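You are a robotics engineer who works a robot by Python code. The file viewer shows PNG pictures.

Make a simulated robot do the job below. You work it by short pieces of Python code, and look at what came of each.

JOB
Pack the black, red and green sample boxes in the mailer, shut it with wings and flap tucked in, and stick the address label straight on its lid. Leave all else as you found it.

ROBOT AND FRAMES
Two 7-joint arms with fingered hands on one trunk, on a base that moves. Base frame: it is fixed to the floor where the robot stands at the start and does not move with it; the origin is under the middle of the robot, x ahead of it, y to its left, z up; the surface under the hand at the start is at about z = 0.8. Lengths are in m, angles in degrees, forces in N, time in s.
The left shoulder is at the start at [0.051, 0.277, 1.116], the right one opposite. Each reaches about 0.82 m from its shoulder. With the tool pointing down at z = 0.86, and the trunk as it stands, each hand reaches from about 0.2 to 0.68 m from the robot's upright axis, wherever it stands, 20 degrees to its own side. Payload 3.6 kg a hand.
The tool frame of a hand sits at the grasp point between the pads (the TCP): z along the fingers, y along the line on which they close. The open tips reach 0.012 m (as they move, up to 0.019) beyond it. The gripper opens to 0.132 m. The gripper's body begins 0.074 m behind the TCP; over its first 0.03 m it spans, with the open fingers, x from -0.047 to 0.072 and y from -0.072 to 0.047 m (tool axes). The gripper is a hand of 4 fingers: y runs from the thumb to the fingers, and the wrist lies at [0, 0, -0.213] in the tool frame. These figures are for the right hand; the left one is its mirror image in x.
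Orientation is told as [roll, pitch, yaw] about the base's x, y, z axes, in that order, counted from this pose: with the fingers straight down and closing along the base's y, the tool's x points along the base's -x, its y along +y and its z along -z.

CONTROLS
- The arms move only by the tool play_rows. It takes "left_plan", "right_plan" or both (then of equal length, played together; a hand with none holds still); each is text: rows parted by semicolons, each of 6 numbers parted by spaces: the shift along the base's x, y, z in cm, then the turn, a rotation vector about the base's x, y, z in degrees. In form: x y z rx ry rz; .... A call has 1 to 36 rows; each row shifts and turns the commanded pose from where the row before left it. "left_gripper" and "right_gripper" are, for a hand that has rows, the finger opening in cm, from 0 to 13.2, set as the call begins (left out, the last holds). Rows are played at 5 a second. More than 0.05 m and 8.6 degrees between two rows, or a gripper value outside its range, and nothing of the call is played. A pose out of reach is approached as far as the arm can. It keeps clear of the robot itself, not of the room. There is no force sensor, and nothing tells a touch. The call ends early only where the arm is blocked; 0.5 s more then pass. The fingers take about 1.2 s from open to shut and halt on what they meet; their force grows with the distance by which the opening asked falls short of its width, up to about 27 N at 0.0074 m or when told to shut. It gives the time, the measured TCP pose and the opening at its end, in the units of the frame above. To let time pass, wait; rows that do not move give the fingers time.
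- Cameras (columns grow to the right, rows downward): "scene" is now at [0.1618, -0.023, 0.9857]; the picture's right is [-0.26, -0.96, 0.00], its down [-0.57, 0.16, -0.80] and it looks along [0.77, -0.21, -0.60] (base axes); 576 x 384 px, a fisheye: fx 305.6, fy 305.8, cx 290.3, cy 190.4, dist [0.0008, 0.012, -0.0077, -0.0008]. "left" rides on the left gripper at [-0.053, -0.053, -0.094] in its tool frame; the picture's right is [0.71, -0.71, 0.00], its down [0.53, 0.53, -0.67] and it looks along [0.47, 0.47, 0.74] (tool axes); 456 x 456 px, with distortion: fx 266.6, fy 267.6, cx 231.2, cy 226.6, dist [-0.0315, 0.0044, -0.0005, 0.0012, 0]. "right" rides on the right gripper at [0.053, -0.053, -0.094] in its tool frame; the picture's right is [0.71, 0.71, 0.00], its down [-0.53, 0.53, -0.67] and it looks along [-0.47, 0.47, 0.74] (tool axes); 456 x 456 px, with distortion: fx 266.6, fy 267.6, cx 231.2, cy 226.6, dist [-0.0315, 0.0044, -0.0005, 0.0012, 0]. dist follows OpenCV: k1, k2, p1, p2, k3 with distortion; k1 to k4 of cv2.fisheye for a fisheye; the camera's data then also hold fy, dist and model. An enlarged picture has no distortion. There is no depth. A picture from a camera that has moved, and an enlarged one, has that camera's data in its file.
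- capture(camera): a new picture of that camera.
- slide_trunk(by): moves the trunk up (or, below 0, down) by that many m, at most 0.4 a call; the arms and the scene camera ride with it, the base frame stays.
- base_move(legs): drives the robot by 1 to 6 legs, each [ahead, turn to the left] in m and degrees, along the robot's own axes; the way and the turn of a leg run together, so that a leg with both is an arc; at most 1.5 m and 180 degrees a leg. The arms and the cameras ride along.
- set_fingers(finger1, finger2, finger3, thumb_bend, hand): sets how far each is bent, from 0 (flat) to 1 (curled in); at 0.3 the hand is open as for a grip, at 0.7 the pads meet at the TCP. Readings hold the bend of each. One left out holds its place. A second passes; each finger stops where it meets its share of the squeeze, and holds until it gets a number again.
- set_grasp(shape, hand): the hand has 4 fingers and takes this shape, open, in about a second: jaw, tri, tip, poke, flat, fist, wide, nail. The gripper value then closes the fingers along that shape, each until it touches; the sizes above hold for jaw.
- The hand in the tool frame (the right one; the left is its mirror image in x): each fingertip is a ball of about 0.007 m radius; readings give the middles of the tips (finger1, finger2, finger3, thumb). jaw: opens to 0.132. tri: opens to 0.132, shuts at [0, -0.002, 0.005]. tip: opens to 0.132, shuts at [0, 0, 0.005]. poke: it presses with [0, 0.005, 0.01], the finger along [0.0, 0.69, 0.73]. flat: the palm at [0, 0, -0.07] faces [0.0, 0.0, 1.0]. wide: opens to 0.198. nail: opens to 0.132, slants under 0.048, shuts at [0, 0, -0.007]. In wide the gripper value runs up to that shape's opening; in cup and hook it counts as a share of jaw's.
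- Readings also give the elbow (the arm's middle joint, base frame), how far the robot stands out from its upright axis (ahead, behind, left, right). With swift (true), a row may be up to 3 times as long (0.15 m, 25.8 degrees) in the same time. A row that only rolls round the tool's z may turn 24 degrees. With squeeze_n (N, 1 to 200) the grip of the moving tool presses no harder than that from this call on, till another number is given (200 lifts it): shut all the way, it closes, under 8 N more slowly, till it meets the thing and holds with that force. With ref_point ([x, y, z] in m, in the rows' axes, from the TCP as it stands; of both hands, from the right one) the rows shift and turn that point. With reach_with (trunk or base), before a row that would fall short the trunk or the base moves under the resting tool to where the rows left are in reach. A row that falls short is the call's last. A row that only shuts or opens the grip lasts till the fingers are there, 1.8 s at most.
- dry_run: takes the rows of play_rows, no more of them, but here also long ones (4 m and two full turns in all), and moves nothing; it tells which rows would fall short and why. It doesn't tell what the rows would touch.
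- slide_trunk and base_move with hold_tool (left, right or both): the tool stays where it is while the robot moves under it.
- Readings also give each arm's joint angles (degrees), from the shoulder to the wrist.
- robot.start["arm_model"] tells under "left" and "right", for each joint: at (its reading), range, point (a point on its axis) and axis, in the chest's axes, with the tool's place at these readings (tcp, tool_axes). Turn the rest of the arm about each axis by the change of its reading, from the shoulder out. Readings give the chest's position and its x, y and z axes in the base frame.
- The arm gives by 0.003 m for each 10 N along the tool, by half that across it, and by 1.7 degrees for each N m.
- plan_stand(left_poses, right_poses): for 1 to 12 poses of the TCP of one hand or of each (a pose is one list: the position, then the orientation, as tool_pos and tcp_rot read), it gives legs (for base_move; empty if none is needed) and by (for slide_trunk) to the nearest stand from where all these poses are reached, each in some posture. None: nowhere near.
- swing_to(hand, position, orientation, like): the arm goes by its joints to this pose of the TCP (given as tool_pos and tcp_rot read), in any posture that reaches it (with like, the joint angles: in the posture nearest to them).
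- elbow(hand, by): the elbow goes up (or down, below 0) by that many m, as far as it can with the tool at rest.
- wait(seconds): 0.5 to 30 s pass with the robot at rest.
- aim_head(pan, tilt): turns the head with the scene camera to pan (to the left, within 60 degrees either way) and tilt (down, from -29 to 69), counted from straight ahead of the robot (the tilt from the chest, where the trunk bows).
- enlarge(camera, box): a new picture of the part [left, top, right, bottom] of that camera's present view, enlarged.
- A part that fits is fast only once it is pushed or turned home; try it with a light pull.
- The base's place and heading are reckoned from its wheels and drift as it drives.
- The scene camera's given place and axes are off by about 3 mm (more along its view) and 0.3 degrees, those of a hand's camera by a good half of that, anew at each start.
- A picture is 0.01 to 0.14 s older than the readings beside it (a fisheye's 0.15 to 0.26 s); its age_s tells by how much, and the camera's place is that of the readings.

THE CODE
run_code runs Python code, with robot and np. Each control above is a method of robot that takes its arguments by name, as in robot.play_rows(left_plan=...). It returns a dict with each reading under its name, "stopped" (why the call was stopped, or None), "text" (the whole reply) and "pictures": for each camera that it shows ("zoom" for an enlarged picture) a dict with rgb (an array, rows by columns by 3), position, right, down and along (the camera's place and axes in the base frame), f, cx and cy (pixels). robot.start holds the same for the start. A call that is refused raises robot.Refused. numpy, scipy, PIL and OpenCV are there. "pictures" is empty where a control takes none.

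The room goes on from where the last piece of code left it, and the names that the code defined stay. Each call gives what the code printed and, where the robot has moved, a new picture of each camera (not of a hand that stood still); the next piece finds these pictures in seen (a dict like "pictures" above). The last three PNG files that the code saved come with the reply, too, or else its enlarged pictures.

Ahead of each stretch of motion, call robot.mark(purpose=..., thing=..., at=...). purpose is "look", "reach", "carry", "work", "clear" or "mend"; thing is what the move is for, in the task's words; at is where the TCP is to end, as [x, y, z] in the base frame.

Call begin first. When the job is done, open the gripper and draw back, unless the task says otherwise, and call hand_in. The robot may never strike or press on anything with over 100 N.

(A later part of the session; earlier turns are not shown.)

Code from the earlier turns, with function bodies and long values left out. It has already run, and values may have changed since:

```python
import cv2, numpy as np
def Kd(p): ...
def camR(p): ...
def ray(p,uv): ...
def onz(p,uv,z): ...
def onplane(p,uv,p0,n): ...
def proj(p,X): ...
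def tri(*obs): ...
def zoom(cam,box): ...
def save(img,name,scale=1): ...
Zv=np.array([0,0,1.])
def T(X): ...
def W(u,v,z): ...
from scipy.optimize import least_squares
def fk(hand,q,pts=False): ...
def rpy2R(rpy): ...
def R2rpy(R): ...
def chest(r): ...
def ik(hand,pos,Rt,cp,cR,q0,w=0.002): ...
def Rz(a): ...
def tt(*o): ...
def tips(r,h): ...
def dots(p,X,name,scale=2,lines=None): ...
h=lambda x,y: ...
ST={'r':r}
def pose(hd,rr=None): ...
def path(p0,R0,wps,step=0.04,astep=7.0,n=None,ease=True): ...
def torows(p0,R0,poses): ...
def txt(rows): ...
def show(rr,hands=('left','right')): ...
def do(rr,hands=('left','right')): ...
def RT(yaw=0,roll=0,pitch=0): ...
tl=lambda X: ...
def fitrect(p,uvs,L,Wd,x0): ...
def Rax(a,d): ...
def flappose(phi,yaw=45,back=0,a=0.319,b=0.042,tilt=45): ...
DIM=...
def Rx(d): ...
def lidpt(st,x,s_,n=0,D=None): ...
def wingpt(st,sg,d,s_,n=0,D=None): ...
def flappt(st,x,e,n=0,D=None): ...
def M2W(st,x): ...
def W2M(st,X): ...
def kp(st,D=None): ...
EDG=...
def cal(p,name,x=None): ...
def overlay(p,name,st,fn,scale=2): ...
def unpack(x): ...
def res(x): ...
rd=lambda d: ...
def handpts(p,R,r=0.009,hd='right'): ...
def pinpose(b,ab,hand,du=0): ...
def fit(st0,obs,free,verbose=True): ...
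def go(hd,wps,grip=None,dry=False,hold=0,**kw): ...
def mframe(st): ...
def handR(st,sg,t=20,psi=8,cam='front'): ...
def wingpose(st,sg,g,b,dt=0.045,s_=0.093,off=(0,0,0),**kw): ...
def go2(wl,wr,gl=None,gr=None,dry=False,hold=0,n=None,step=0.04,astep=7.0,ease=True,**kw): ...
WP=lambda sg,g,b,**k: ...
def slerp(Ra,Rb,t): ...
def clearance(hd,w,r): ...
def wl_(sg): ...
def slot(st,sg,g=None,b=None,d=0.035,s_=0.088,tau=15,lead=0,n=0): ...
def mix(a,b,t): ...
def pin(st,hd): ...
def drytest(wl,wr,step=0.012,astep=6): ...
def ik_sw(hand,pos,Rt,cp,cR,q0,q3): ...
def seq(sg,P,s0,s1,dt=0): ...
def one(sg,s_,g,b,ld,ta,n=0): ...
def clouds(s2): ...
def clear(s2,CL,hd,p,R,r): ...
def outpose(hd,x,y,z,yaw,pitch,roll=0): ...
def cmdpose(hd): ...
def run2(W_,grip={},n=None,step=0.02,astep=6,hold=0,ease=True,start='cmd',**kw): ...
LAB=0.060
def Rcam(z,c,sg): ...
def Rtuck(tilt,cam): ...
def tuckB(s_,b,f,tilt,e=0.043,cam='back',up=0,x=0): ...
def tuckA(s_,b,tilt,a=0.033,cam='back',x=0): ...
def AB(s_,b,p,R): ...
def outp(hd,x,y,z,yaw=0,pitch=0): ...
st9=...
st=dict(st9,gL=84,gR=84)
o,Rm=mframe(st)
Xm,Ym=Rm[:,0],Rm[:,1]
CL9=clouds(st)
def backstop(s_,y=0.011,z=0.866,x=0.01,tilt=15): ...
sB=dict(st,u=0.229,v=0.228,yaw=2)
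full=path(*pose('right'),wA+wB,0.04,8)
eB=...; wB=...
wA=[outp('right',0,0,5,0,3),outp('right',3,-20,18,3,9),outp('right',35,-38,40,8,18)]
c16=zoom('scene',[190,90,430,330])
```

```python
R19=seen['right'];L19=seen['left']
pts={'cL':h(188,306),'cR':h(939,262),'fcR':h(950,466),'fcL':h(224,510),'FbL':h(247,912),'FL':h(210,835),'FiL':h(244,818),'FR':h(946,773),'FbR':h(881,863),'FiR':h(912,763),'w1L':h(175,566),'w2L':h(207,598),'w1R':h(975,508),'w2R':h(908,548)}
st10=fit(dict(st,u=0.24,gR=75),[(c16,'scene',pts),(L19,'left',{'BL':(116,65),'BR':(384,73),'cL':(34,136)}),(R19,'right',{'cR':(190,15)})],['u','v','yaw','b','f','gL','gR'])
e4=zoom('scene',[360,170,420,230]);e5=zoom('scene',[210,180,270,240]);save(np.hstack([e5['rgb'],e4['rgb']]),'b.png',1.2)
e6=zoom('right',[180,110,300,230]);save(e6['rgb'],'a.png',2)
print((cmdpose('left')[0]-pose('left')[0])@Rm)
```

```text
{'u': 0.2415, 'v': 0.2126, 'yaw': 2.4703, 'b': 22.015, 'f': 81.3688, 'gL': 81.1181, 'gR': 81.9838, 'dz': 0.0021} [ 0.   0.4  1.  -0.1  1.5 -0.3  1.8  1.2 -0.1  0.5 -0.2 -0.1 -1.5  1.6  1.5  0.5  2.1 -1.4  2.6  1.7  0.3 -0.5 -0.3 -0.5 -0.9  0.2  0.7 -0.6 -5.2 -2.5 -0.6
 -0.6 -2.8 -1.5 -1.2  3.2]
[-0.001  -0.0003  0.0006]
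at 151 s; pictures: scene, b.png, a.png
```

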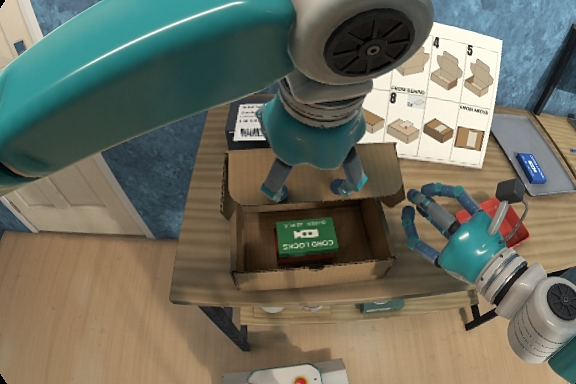

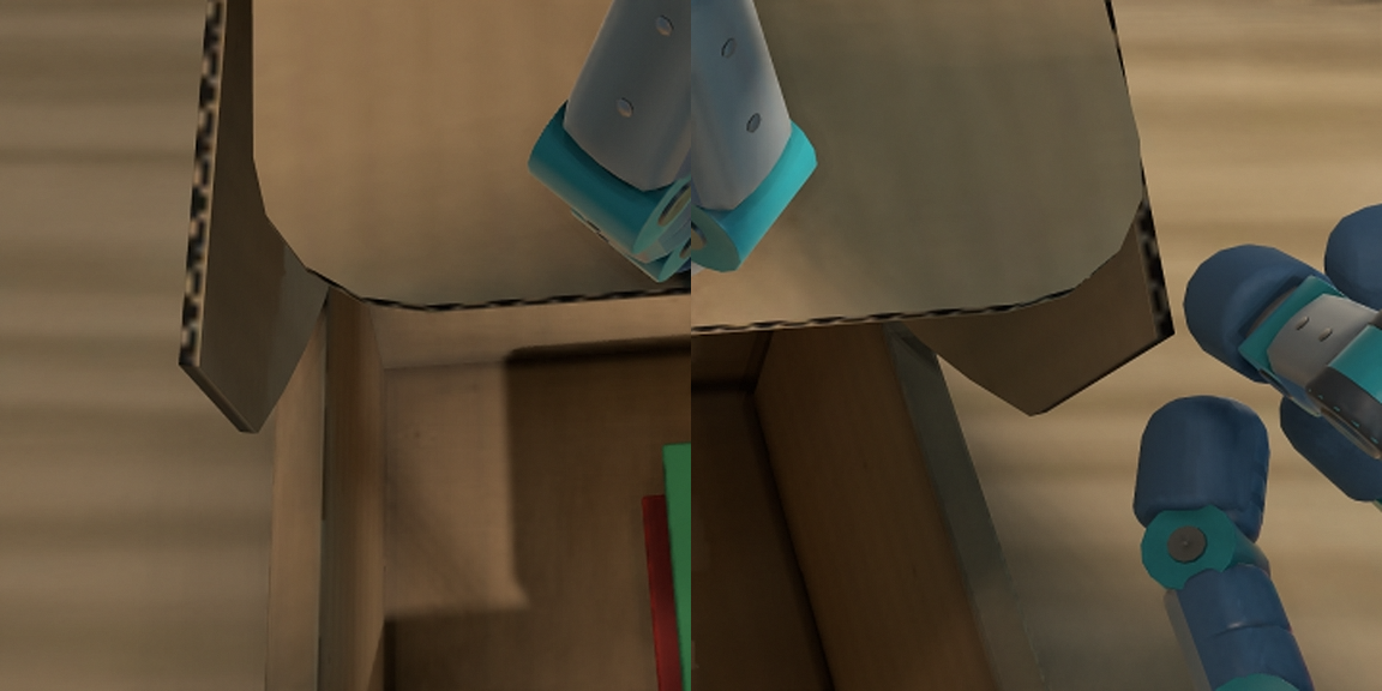

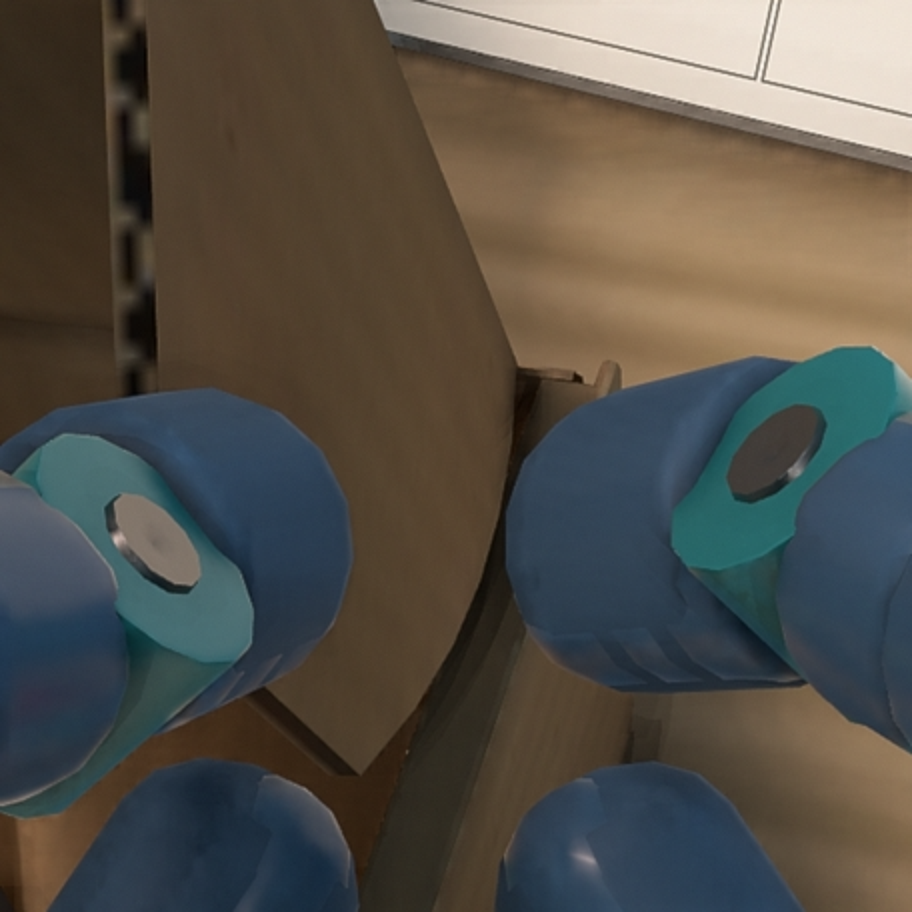

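```python
st=dict(st10);o,Rm=mframe(st);Xm,Ym=Rm[:,0],Rm[:,1]
e7=zoom('left',[130,60,350,280]);save(e7['rgb'],'a.png',2)
print('tips',[W2M(st,x).round(4) for x in tips(ST['r'],'left')])
print('ridge model',lidpt(st,0,DIM['Ll']))
zr_=M2W(st,lidpt(st,0,DIM['Ll']))[2]+0.002
print([W2M(st,onz(L19,uv,zr_)).round(4) for uv in[(34,136),(190,138),(280,140)]])
print([W2M(st,onz(cal(c16,'scene'),h(*uv),zr_)).round(4) for uv in[(188,305),(380,293),(800,268),(939,261)]])
```

```text
tips [array([-0.0419, -0.0552,  1.0246]), array([-0.0391, -0.1109,  1.0027]), array([ 0.019 , -0.1093,  1.0031]), array([ 0.018 , -0.0535,  1.025 ])]
ridge model [ 0.     -0.0531  1.009 ]
[array([-0.1007, -0.0541,  1.011 ]), array([-0.0318, -0.0534,  1.011 ]), array([ 0.0075, -0.0531,  1.011 ])]
[array([-0.1038, -0.0542,  1.011 ]), array([-0.0523, -0.0541,  1.011 ]), array([ 0.0632, -0.0542,  1.011 ]), array([ 0.1021, -0.0548,  1.011 ])]
at 151 s; pictures: a.png
```

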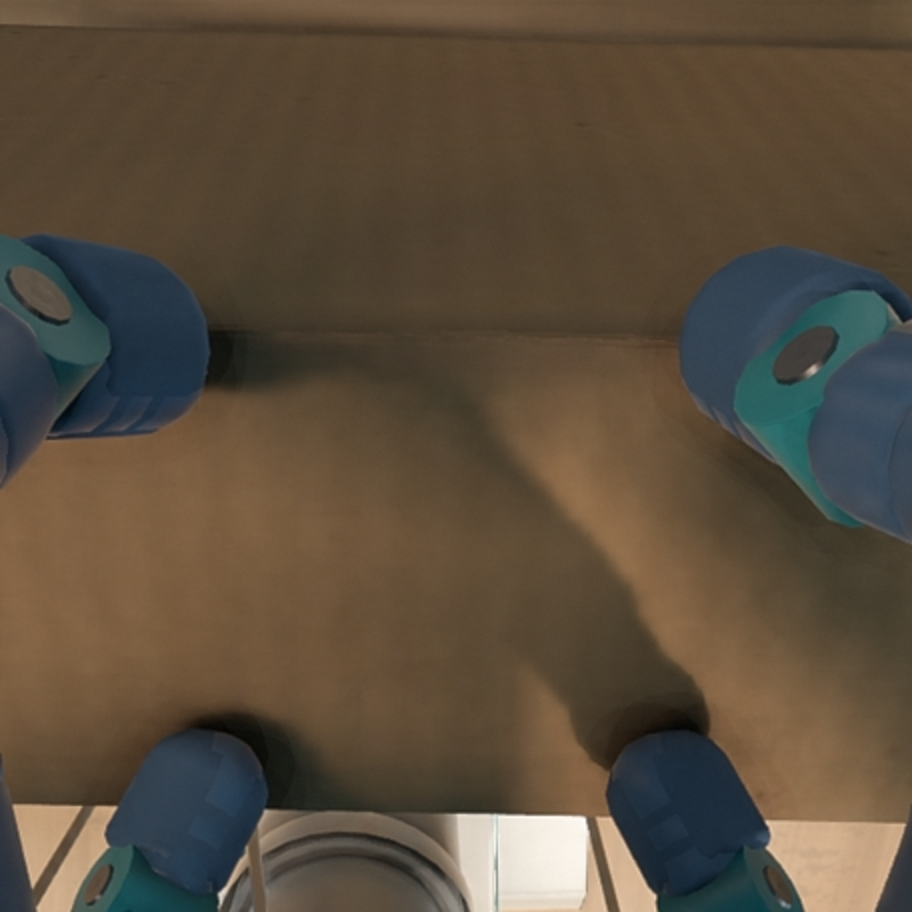

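```python
def ridge(s_,b,tilt,dy=-0.0015,x=-0.011,rho=0.0085):
    s2=dict(s_,b=b);A=M2W(s2,lidpt(s2,x,DIM['Ll'])+[0,dy,rho]);R,w=Rtuck(tilt,'back')
    return A-w*LAB/2-R[:,2]*0.0055,R
sB=dict(st,u=0.2415,v=0.224,yaw=1.5)
eB=backstop(sB,0.012,x=0.01,tilt=8)
wR1=[(M2W(st,[0.195,-0.085,0.985]),slerp(pose('right')[1],eB[1],0.3)),(M2W(st,[0.195,0.0,0.99]),slerp(pose('right')[1],eB[1],0.65))]
wL=[ridge(st,22,16),ridge(st,28,18),ridge(st,36,22)]
run2({'left':wL,'right':wR1},n=10)
c17=zoom('scene',[190,90,430,330]);save(c17['rgb'],'a.png',2)
print((cmdpose('left')[0]-pose('left')[0])@Rm)
```

```text
left T [0.2371 0.0968 0.9972] rpyT [-16.6 -15.6  49.8] gap 0.0712 q [44.3, 0.6, -72.4, 93.6, 19.5, -97.6, -140.8] elbow [-0.045 -0.031  1.171]
   tips [[-0.0421, -0.0002, 0.0056], [0.001, 0.0414, 0.0057], [0.0421, 0.0003, 0.0054], [0.0002, -0.0426, 0.0054]] bend [0.49, 0.48, 0.48, 0.48]
right T [0.4368 0.2197 0.9923] rpyT [-33.8  -2.2  78.4] gap 0.02 q [5.4, 18.6, -20.7, 113.3, -2.0, -84.8, -135.6] elbow [ 0.571 -0.132  1.096]
   tips [[0.0152, -0.0004, 0.0061], [-0.0007, 0.0163, 0.0041], [-0.0165, 0.0001, 0.0049], [0.0002, -0.0158, 0.0052]] bend [0.64, 0.64, 0.65, 0.64]
clock 154.0 stopped None robot [ 0.2116 -0.2489] 54.1 chest z 1.3896
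["left joints allow a turn about the tool's z of: [70.0, -50.0]", "right joints allow a turn about the tool's z of: [80.0, -150.0]"]
[-0.0015  0.0006 -0.0008]
at 154 s; pictures: scene, right, left, a.png
```

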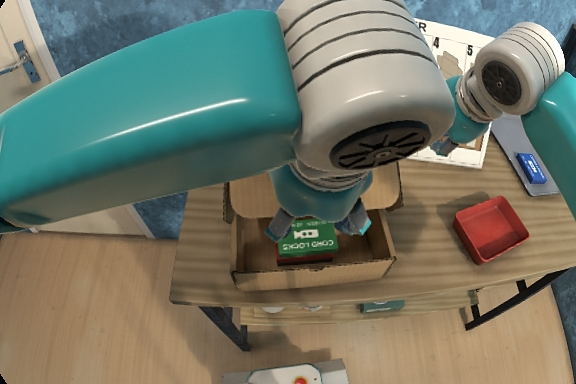

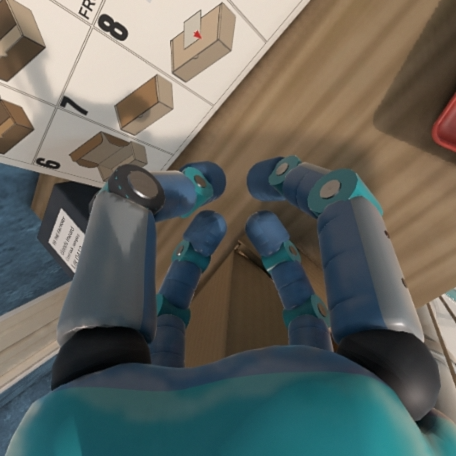

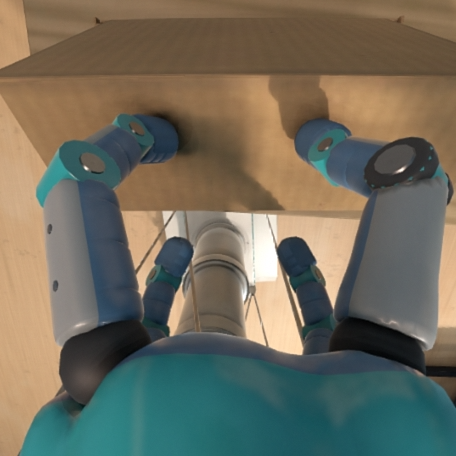

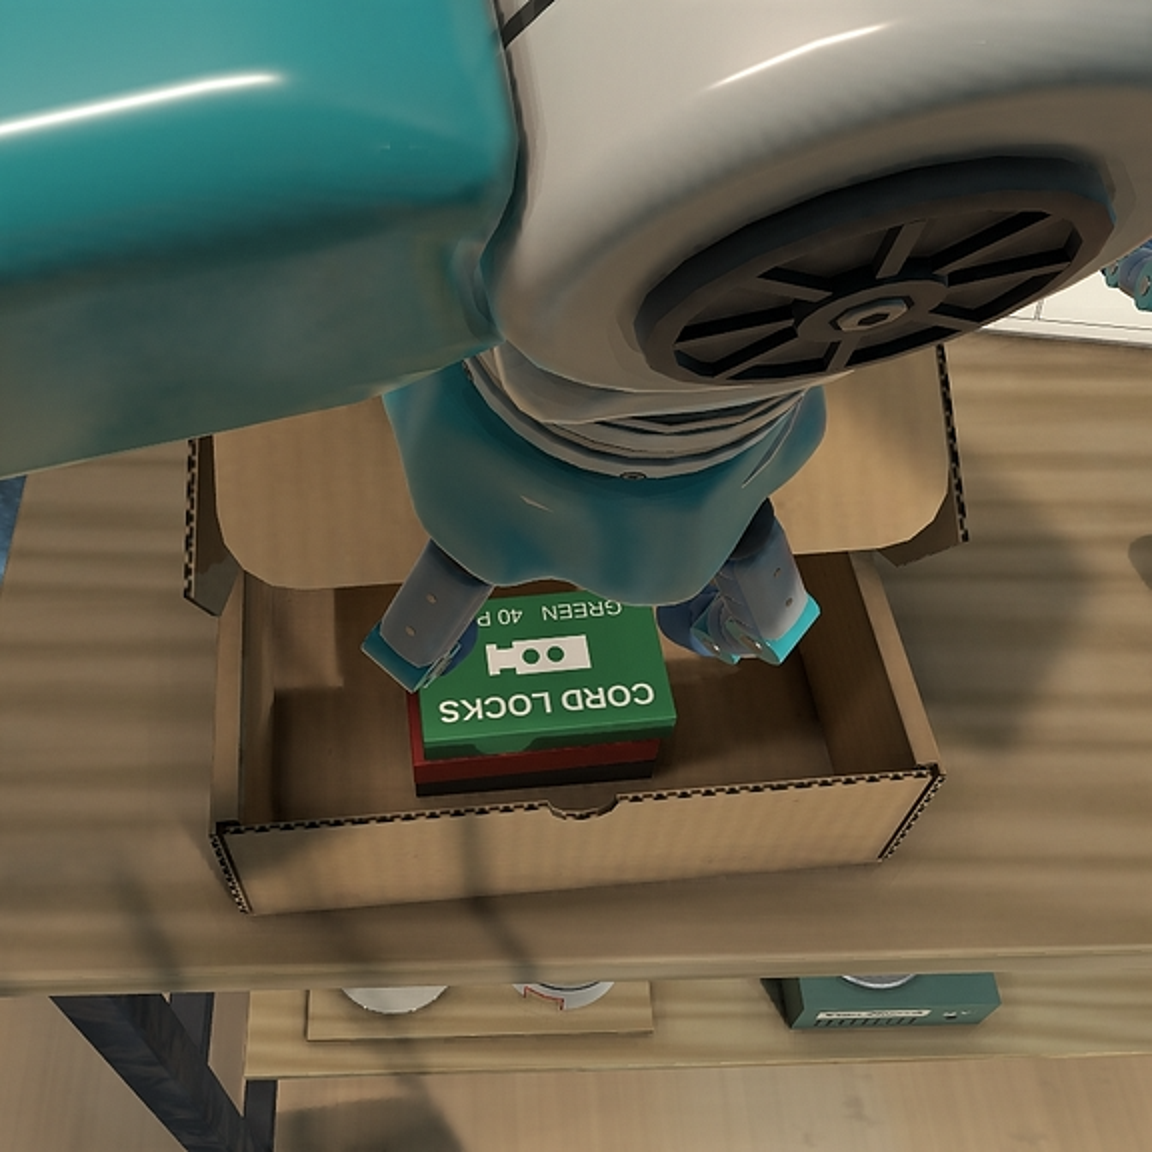

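```python
import inspect
ps=robot.capture(camera='scene'); pl=robot.capture(camera='left'); pr=robot.capture(camera='right')
from PIL import Image
Image.fromarray(ps['pictures']['scene']['rgb']).resize((1152,768),Image.LANCZOS).save('s.png')
Image.fromarray(pl['pictures']['left']['rgb']).resize((912,912),Image.LANCZOS).save('l.png')
Image.fromarray(pr['pictures']['right']['rgb']).resize((912,912),Image.LANCZOS).save('r.png')
print(ps['text'])
```

```text
taken
at 154 s; pictures: s.png, l.png, r.png
```

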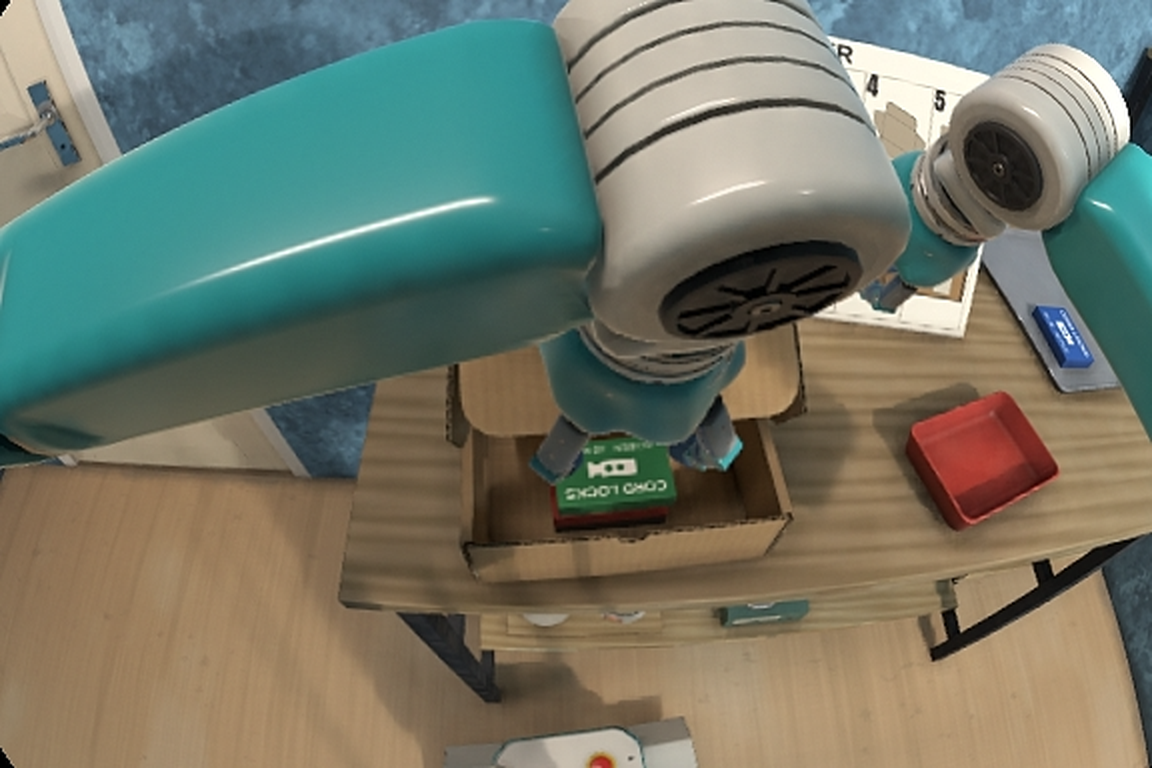

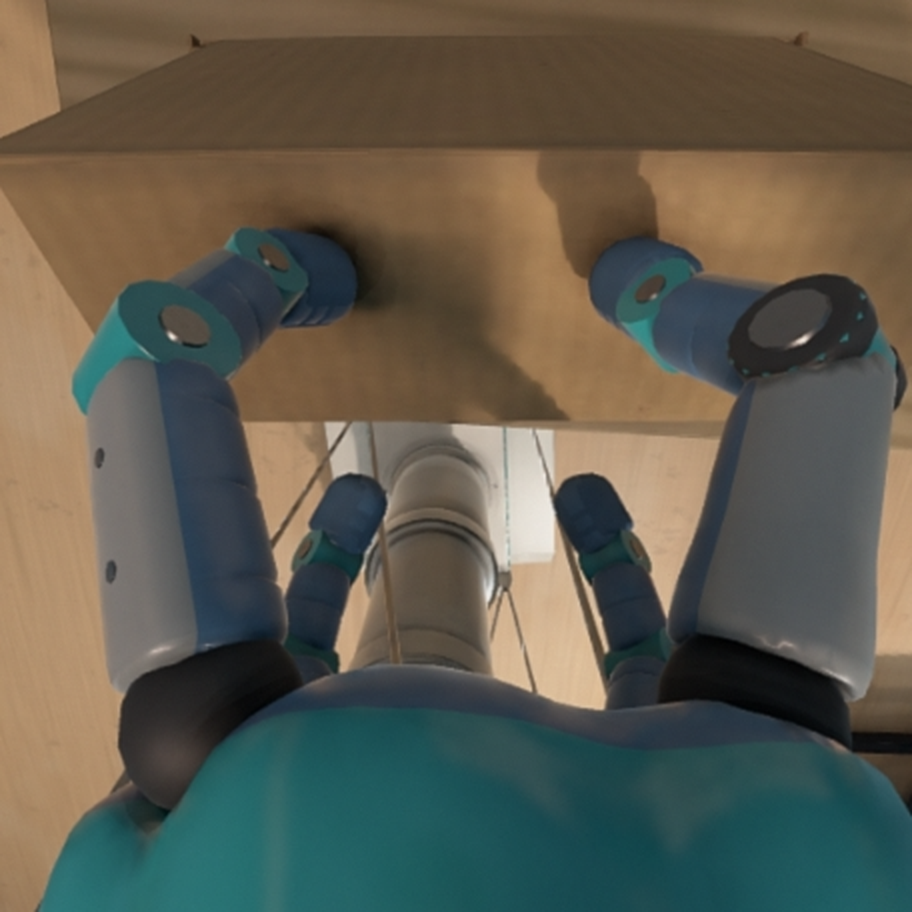

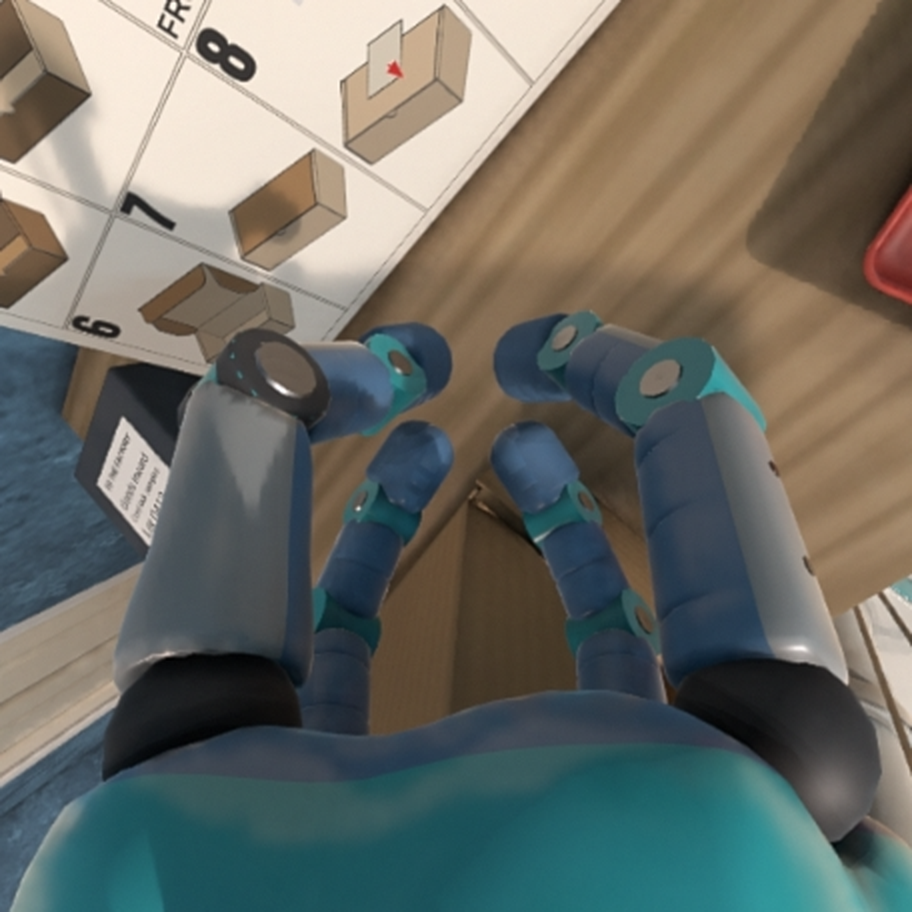

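```python
print(EDG)
c18=zoom('scene',[205,140,425,300]); save(c18['rgb'],'z.png',2); print(c18['rgb'].shape)
print(ST['r']['text'][:1500])
for hd in ('left','right'):
    print(hd,[ (W2M(st,t)).round(4) for t in tips(ST['r'],hd)])
```

```text
[('FL', 'FR'), ('FbL', 'FbR'), ('hL', 'hR'), ('cL', 'cR'), ('f2L', 'f2R'), ('FL', 'BL'), ('FiL', 'BiL'), ('FL', 'FbL'), ('BL', 'BbL'), ('FbL', 'BbL'), ('hL', 'cL'), ('w0L', 'w1L'), ('w1L', 'w2L'), ('w2L', 'w3L'), ('w3L', 'w4L'), ('w4L', 'w5L'), ('w5L', 'hL'), ('f0L', 'f1L'), ('f1L', 'fcL'), ('fcL', 'f2L'), ('FR', 'BR'), ('FiR', 'BiR'), ('FR', 'FbR'), ('BR', 'BbR'), ('FbR', 'BbR'), ('hR', 'cR'), ('w0R', 'w1R'), ('w1R', 'w2R'), ('w2R', 'w3R'), ('w3R', 'w4R'), ('w4R', 'w5R'), ('w5R', 'hR'), ('f0R', 'f1R'), ('f1R', 'fcR'), ('fcR', 'f2R')]
(576, 576, 3)
clock: 154.0
left_tool_pos: [0.6146, -0.245, 0.9972]
left_tcp_rot: [-16.6, -15.6, 97.8]
left_finger_gap: 0.0712
left_shape: jaw
left_bend: [0.49, 0.48, 0.48, 0.48]
left_fingertips: [[-0.0421, -0.0002, 0.0056], [0.001, 0.0414, 0.0057], [0.0421, 0.0003, 0.0054], [0.0002, -0.0426, 0.0054]]
left_joint angles: [44.3, 0.6, -72.4, 93.6, 19.5, -97.6, -140.8]
left_elbow: [0.3189, -0.1514, 1.1709]
right_tool_pos: [0.8452, -0.2873, 0.9923]
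right_tcp_rot: [-33.8, -2.2, 126.4]
right_finger_gap: 0.02
right_shape: jaw
right_bend: [0.64, 0.64, 0.65, 0.64]
right_fingertips: [[0.0152, -0.0004, 0.0061], [-0.0007, 0.0163, 0.0041], [-0.0165, 0.0001, 0.0049], [0.0002, -0.0158, 0.0052]]
right_joint angles: [5.4, 18.6, -20.7, 113.3, -2.0, -84.8, -135.6]
right_elbow: [0.7097, -0.6379, 1.096]
left joints allow a turn about the tool's z of: [70.0, -50.0]
right joints allow a turn about the tool's z of: [80.0, -150.0]
trunk travel left (down, up): [-0.667, 0.009]
robot x, y, heading: [0.3643, -0.4848, 54.1]
stands out: [0.473, 0.26, 0.348, 0.439]
chest position: [0.3632, -0.4837, 1.3896]
chest axes: [[0.5872, 0.8095, 0.0002], [-0.8095, 0.5872, -0.0001], [-0.0002, -0.0001, 1.0]]
head pan, tilt: [-8.0, 51.9]
left [array([-0.039 , -0.0857,  1.0013]), array([-0.0379, -0.1409,  0.9782]), array([ 0.0203, -0.141 ,  0.9787]), array([ 0.0209, -0.0857,  1.0018])]
right [array([ 0.2109, -0.0013,  0.9848]), array([ 0.1915, -0.0119,  0.9777]), array([0.1799, 0.0053, 0.9867]), array([0.1997, 0.0142, 0.9946])]
at 154 s; pictures: z.png
```

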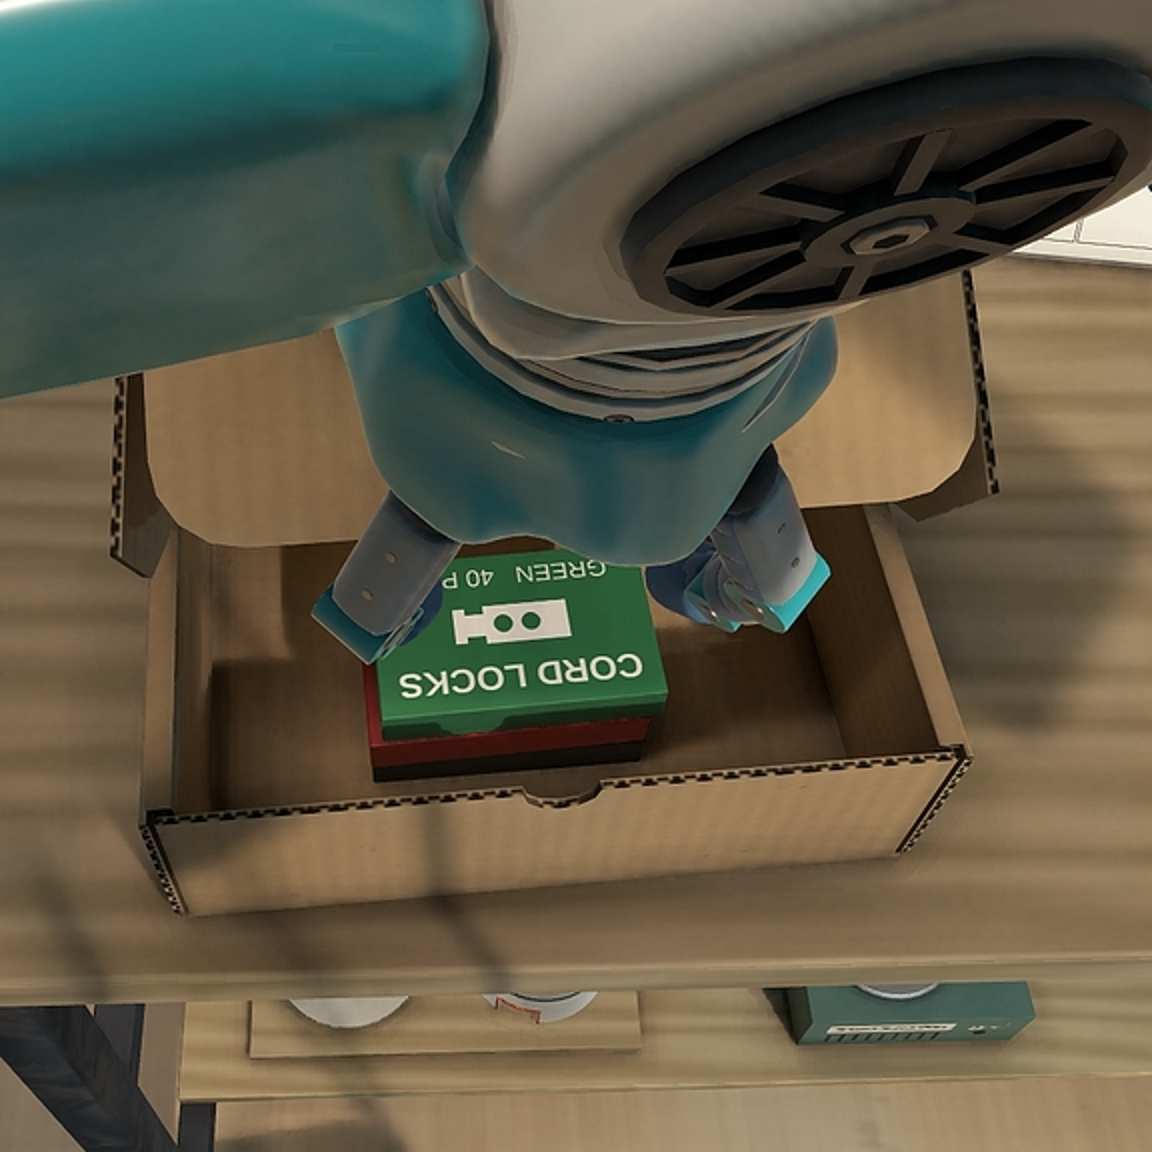

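```python
pL=pl['pictures']['left']; pR=pr['pictures']['right']
obs=[(c18,'scene',{'FL':h(139,826),'FR':h(974,757),'FbL':h(180,916),'FbR':h(903,855),'w1L':h(115,558),'w2L':h(150,577),'w1R':h(994,490),'w2R':h(918,520),'fcL':h(178,524),'fcR':h(940,484)}),
     (pL,'left',{'hL':h(207,41),'hR':h(795,40)})]
s1=fit(st,[obs[0]],['u','v','yaw','b','f','gL','gR'])
overlay(c18,'scene',s1,'o1.png'); overlay(pL,'left',s1,'o2.png'); overlay(pR,'right',s1,'o3.png')
```

```text
{'u': 0.2404, 'v': 0.212, 'yaw': 2.5183, 'b': 26.2911, 'f': 103.7055, 'gL': 84.152, 'gR': 83.3543, 'dz': 0.0021} [-0.7  0.2  0.3  0.3 -0.4 -0.1  0.  -0.3  0.5 -0.1 -0.5 -0.3 -0.7  1.1  0.9 -0.2  0.4  0.7  0.2 -3. ]
at 154 s; pictures: o1.png, o2.png, o3.png
```

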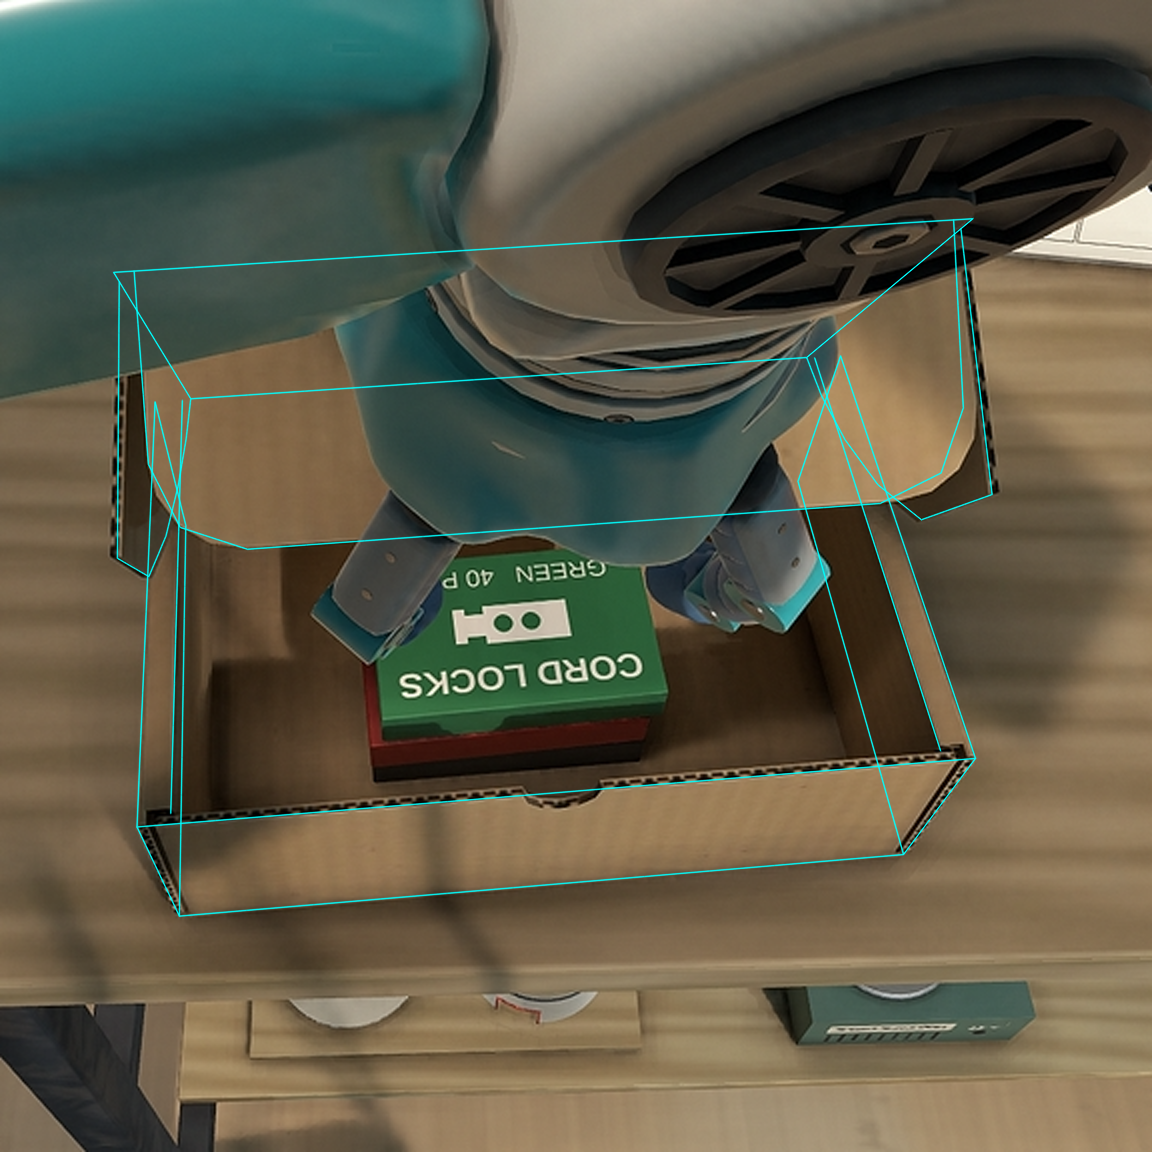

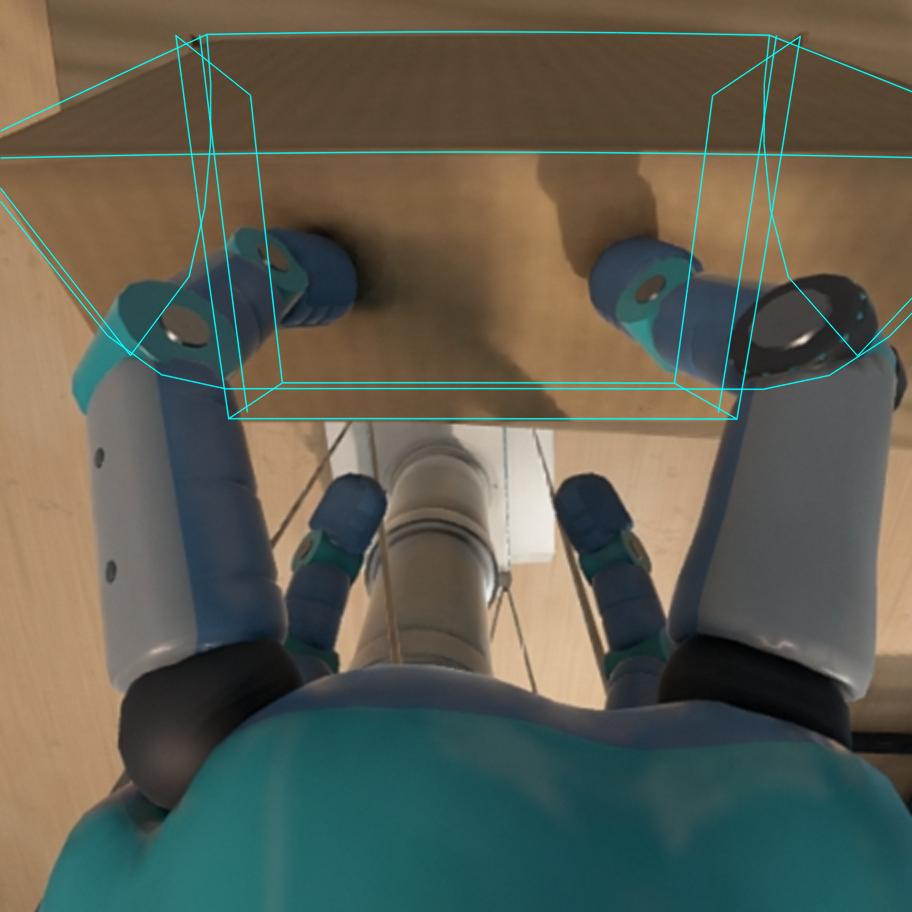

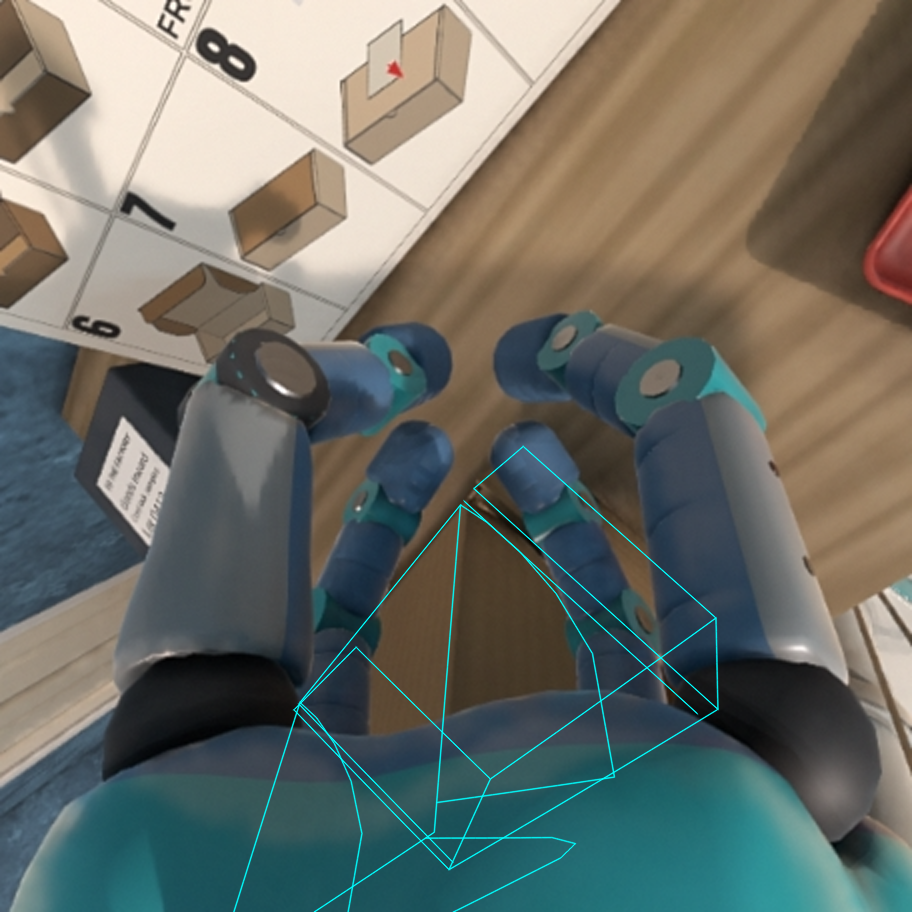

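```python
qL=cal(pL,'left')
for f_ in (85,88,91,94):
    s2=dict(s1,f=f_); print(f_,[ (proj(qL,M2W(s2,flappt(s2,0,e,n)))[0]*2+0.5).round(0) for e,n in((0,0.0015),(0.068,0))], [ (proj(cal(c18,'scene'),M2W(s2,flappt(s2,-0.06,0.068,0)))[0]*2+0.5).round(0)])
st=dict(s1,f=89.); o,Rm=mframe(st); Xm,Ym=Rm[:,0],Rm[:,1]
from scipy.optimize import fsolve
def wdist(b,f,c):
    # distance of point c (y,z rel. apex) from lid and flap mid-planes (segments)
    out=[]
    for a in (b+180,b+f):
        d=np.array([-np.sin(np.radians(a)),np.cos(np.radians(a))]);t=max(0,c@d);out.append(np.linalg.norm(c-t*d))
    return out
def groove_m(b,f,half=0.0085,t=0,rho=0.0088):
    w=np.array([np.cos(np.radians(t)),np.sin(np.radians(t))])
    F=lambda m:[wdist(b,f,m+half*w)[0]-rho,wdist(b,f,m-half*w)[1]-rho]
    bis=np.radians(b+(f-180)/2)
    return least_squares(lambda m:np.array(F(m/1000))*1000,5*np.array([-np.sin(bis),np.cos(bis)])).x/1000
def groove(s_,b,f,x=0.082,lean=35,t=0,half=0.0085,dy=0,dz=0):
    s2=dict(s_,b=b,f=f);Rm_=mframe(s_)[1];m=groove_m(b,f,half,t)
    P=M2W(s2,lidpt(s2,x,DIM['Ll'])+[0,m[0]+dy,m[1]+dz])
    a=np.radians(lean);Rt=Rx(t)
    z=Rm_@Rt@[-np.sin(a),0,-np.cos(a)];c=Rm_@Rt@[np.cos(a),0,-np.sin(a)]
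    R=Rcam(z,c,1)
    return P-c*half-z*0.005,R
for b,f in((26,89),(35,95),(45,103),(58,112),(68,110)):
    print(b,f,groove_m(b,f).round(4),groove_m(b,f,t=b+(f-180)/2).round(4))
pr_,Rr_=pose('right'); print('right z',Rm.T@Rr_[:,2],'cam',Rm.T@Rr_@np.array([1,-1,0])/2**.5)
for lean in (25,35,45):
  for t in (-10,0):
    g=groove(st,26.3,89,lean=lean,t=t)
    up=(g[0]+0.012*Zv,g[1]); mid=(g[0]+0.03*Zv+0.035*Xm+0.01*Ym,g[1])
    print(lean,t); run2({'right':[mid,up,g]},dry=True)
```

```text
85 [array([515., 153.]), array([498., 447.])] [array([316., 540.])]
88 [array([515., 154.]), array([497., 438.])] [array([316., 543.])]
91 [array([515., 154.]), array([496., 429.])] [array([317., 545.])]
94 [array([515., 155.]), array([496., 420.])] [array([318., 546.])]
26 89 [-0.0013  0.0051] [0.0013 0.0038]
35 95 [-0.0005  0.0039] [0.0005 0.0037]
45 103 [0.0004 0.0036] [-0.0004  0.0034]
58 112 [0.0009 0.0045] [-0.0013  0.0029]
68 110 [0.0016 0.0054] [-0.0017  0.0027]
right z [ 0.1048  0.5473 -0.8304] cam [0.8432 0.3938 0.3659]
25 -10
15 every row is in reach
right fingertips at the last pose, as now bent (base frame): [[0.711, -0.272, 1.011], [0.697, -0.258, 1.021], [0.711, -0.241, 1.017], [0.726, -0.255, 1.008]]
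25 0
14 every row is in reach
right fingertips at the last pose, as now bent (base frame): [[0.711, -0.273, 1.01], [0.695, -0.26, 1.02], [0.71, -0.243, 1.02], [0.726, -0.256, 1.011]]
35 -10
17 every row is in reach
right fingertips at the last pose, as now bent (base frame): [[0.711, -0.272, 1.011], [0.699, -0.258, 1.024], [0.713, -0.241, 1.02], [0.726, -0.255, 1.008]]
35 0
15 every row is in reach
right fingertips at the last pose, as now bent (base frame): [[0.711, -0.273, 1.01], [0.697, -0.261, 1.024], [0.711, -0.244, 1.023], [0.725, -0.256, 1.01]]
45 -10
18 every row is in reach
right fingertips at the last pose, as now bent (base frame): [[0.711, -0.272, 1.011], [0.701, -0.26, 1.027], [0.715, -0.242, 1.023], [0.726, -0.255, 1.007]]
45 0
17 every row is in reach
right fingertips at the last pose, as now bent (base frame): [[0.71, -0.272, 1.01], [0.698, -0.263, 1.026], [0.713, -0.245, 1.026], [0.725, -0.255, 1.01]]
at 154 s; pictures: scene
```

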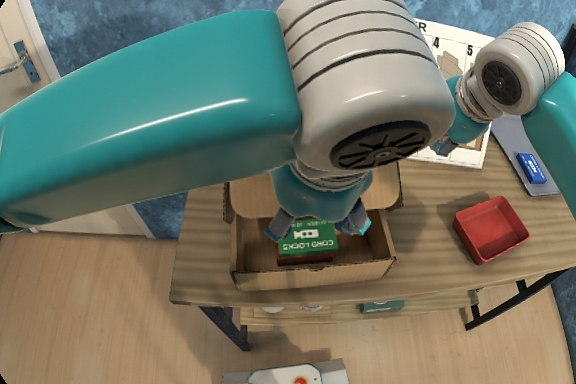

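```python
st=dict(st,f=93.)
def flapA(s_,b,f,e,tilt,x=-0.009,rho=0.0085,dy=0,dz=0):
    s2=dict(s_,b=b,f=f);A=M2W(s2,flappt(s2,x,e,rho)+[0,dy,dz]);t=np.radians(tilt);Rm_=mframe(s_)[1]
    R=Rcam(Rm_@[0,np.sin(t),-np.cos(t)],Rm_[:,1],-1);w=Rm_@[0,np.cos(t),np.sin(t)]
    return A-w*0.0298-R[:,2]*0.0055,R
print(W2M(st,pose('left')[0]),W2M(st,flapA(st,26.3,93,0.0225,22.5)[0]),W2M(st,cmdpose('left')[0]))
def seqdry(seq):
    # seq: list of (poseL,poseR); one long row each
    a={}
    for i,hd in enumerate(('left','right')):
        a[hd+'_plan']=txt(torows(*pose(hd),[s[i] for s in seq]))
    return [l[:300] for l in robot.dry_run(**a)['text'].split('\n') if 'fingertips' not in l]
sched=[(32,95,0.024,24),(38,98,0.028,26),(45,102,0.033,29),(52,108,0.039,32),(58,112,0.043,35),(62,112,0.043,35),(66,109,0.040,35)]
for lean in (25,35):
    seq=[(pose('left'),groove(st,26.3,93,lean=lean,dz=0.02)),(pose('left'),groove(st,26.3,93,lean=lean))]
    seq+=[(flapA(st,b,f,e,tl),groove(st,b,f,lean=lean)) for b,f,e,tl in sched]
    print(lean,seqdry(seq))
    for (pl_,pr_),(b,f,_,_) in zip(seq[1:],[(26.3,93,0,0)]+sched):
        s2=dict(st,b=b,f=f,gL=87,gR=87);CL=clouds(s2)
        HL=handpts(*pl_,0.042,'left');HR=handpts(*pr_,0.012,'right')
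        def dens(H,p,R):
            X=np.vstack([np.linspace(H[4*i+j],H[4*i+j+1],6) for i in range(4) for j in range(3)]);r=[0.0095]*len(X)
            B=np.array([p+R@np.array([0,0,z]) for z in np.linspace(-0.105,-0.23,10)]+[H[-1],H[-2]]);return np.vstack([X,B]),np.r_[r,[0.05]*10,0.022,0.018]
        XL,rl=dens(HL,*pl_);XR,rr=dens(HR,*pr_)
        dd=(np.linalg.norm(XL[:,None]-XR[None],axis=2)-rl[:,None]-rr[None]).min()
        print(b,'L',clear(s2,CL,'left',*pl_,0.042),'R',clear(s2,CL,'right',*pr_,0.012),'hh',round(dd*1000))
```

```text
[-0.0084 -0.1149  0.9951] [-0.009  -0.1162  0.9947] [-0.0099 -0.1143  0.9942]
25 ['every row is in reach']
26.3 L {'flap': np.float64(3.7), 'lid': np.float64(17.3), 'rim': np.float64(96.6), 'wing': np.float64(64.0)} R {'flap': np.float64(3.3), 'lid': np.float64(3.3), 'rim': np.float64(129.2), 'wing': np.float64(17.2)} hh 19
32 L {'flap': np.float64(4.0), 'lid': np.float64(19.5), 'rim': np.float64(84.3), 'wing': np.float64(63.6)} R {'flap': np.float64(3.3), 'lid': np.float64(3.3), 'rim': np.float64(121.9), 'wing': np.float64(16.4)} hh 20
38 L {'flap': np.float64(4.0), 'lid': np.float64(21.8), 'rim': np.float64(69.7), 'wing': np.float64(63.4)} R {'flap': np.float64(3.5), 'lid': np.float64(3.5), 'rim': np.float64(113.1), 'wing': np.float64(15.7)} hh 22
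45 L {'flap': np.float64(3.9), 'lid': np.float64(23.4), 'rim': np.float64(52.8), 'wing': np.float64(62.7)} R {'flap': np.float64(3.3), 'lid': np.float64(3.3), 'rim': np.float64(101.9), 'wing': np.float64(15.1)} hh 25
52 L {'flap': np.float64(3.8), 'lid': np.float64(24.2), 'rim': np.float64(38.0), 'wing': np.float64(61.1)} R {'flap': np.float64(3.3), 'lid': np.float64(3.2), 'rim': np.float64(89.7), 'wing': np.float64(14.8)} hh 29
58 L {'flap': np.float64(3.6), 'lid': np.float64(23.3), 'rim': np.float64(30.4), 'wing': np.float64(59.9)} R {'flap': np.float64(3.3), 'lid': np.float64(3.3), 'rim': np.float64(76.5), 'wing': np.float64(14.6)} hh 30
62 L {'flap': np.float64(3.6), 'lid': np.float64(21.1), 'rim': np.float64(20.7), 'wing': np.float64(59.5)} R {'flap': np.float64(3.3), 'lid': np.float64(3.3), 'rim': np.float64(67.5), 'wing': np.float64(14.5)} hh 29
66 L {'flap': np.float64(3.6), 'lid': np.float64(19.0), 'rim': np.float64(14.1), 'wing': np.float64(59.6)} R {'flap': np.float64(3.4), 'lid': np.float64(3.4), 'rim': np.float64(58.6), 'wing': np.float64(14.4)} hh 28
35 ['every row is in reach']
26.3 L {'flap': np.float64(3.7), 'lid': np.float64(17.3), 'rim': np.float64(96.6), 'wing': np.float64(64.0)} R {'flap': np.float64(3.3), 'lid': np.float64(3.3), 'rim': np.float64(129.1), 'wing': np.float64(15.3)} hh 25
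32 L {'flap': np.float64(4.0), 'lid': np.float64(19.5), 'rim': np.float64(84.3), 'wing': np.float64(63.6)} R {'flap': np.float64(3.2), 'lid': np.float64(3.2), 'rim': np.float64(121.8), 'wing': np.float64(14.5)} hh 26
38 L {'flap': np.float64(4.0), 'lid': np.float64(21.8), 'rim': np.float64(69.7), 'wing': np.float64(63.4)} R {'flap': np.float64(3.4), 'lid': np.float64(3.4), 'rim': np.float64(113.0), 'wing': np.float64(13.8)} hh 28
45 L {'flap': np.float64(3.9), 'lid': np.float64(23.4), 'rim': np.float64(52.8), 'wing': np.float64(62.7)} R {'flap': np.float64(3.3), 'lid': np.float64(3.3), 'rim': np.float64(101.7), 'wing': np.float64(13.2)} hh 30
52 L {'flap': np.float64(3.8), 'lid': np.float64(24.2), 'rim': np.float64(38.0), 'wing': np.float64(61.1)} R {'flap': np.float64(3.2), 'lid': np.float64(3.2), 'rim': np.float64(89.6), 'wing': np.float64(12.9)} hh 32
58 L {'flap': np.float64(3.6), 'lid': np.float64(23.3), 'rim': np.float64(30.4), 'wing': np.float64(59.9)} R {'flap': np.float64(3.2), 'lid': np.float64(3.2), 'rim': np.float64(76.4), 'wing': np.float64(12.7)} hh 33
62 L {'flap': np.float64(3.6), 'lid': np.float64(21.1), 'rim': np.float64(20.7), 'wing': np.float64(59.5)} R {'flap': np.float64(3.3), 'lid': np.float64(3.3), 'rim': np.float64(67.5), 'wing': np.float64(12.5)} hh 32
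66 L {'flap': np.float64(3.6), 'lid': np.float64(19.0), 'rim': np.float64(14.1), 'wing': np.float64(59.6)} R {'flap': np.float64(3.3), 'lid': np.float64(3.3), 'rim': np.float64(58.5), 'wing': np.float64(12.2)} hh 31
at 154 s; pictures: scene
```

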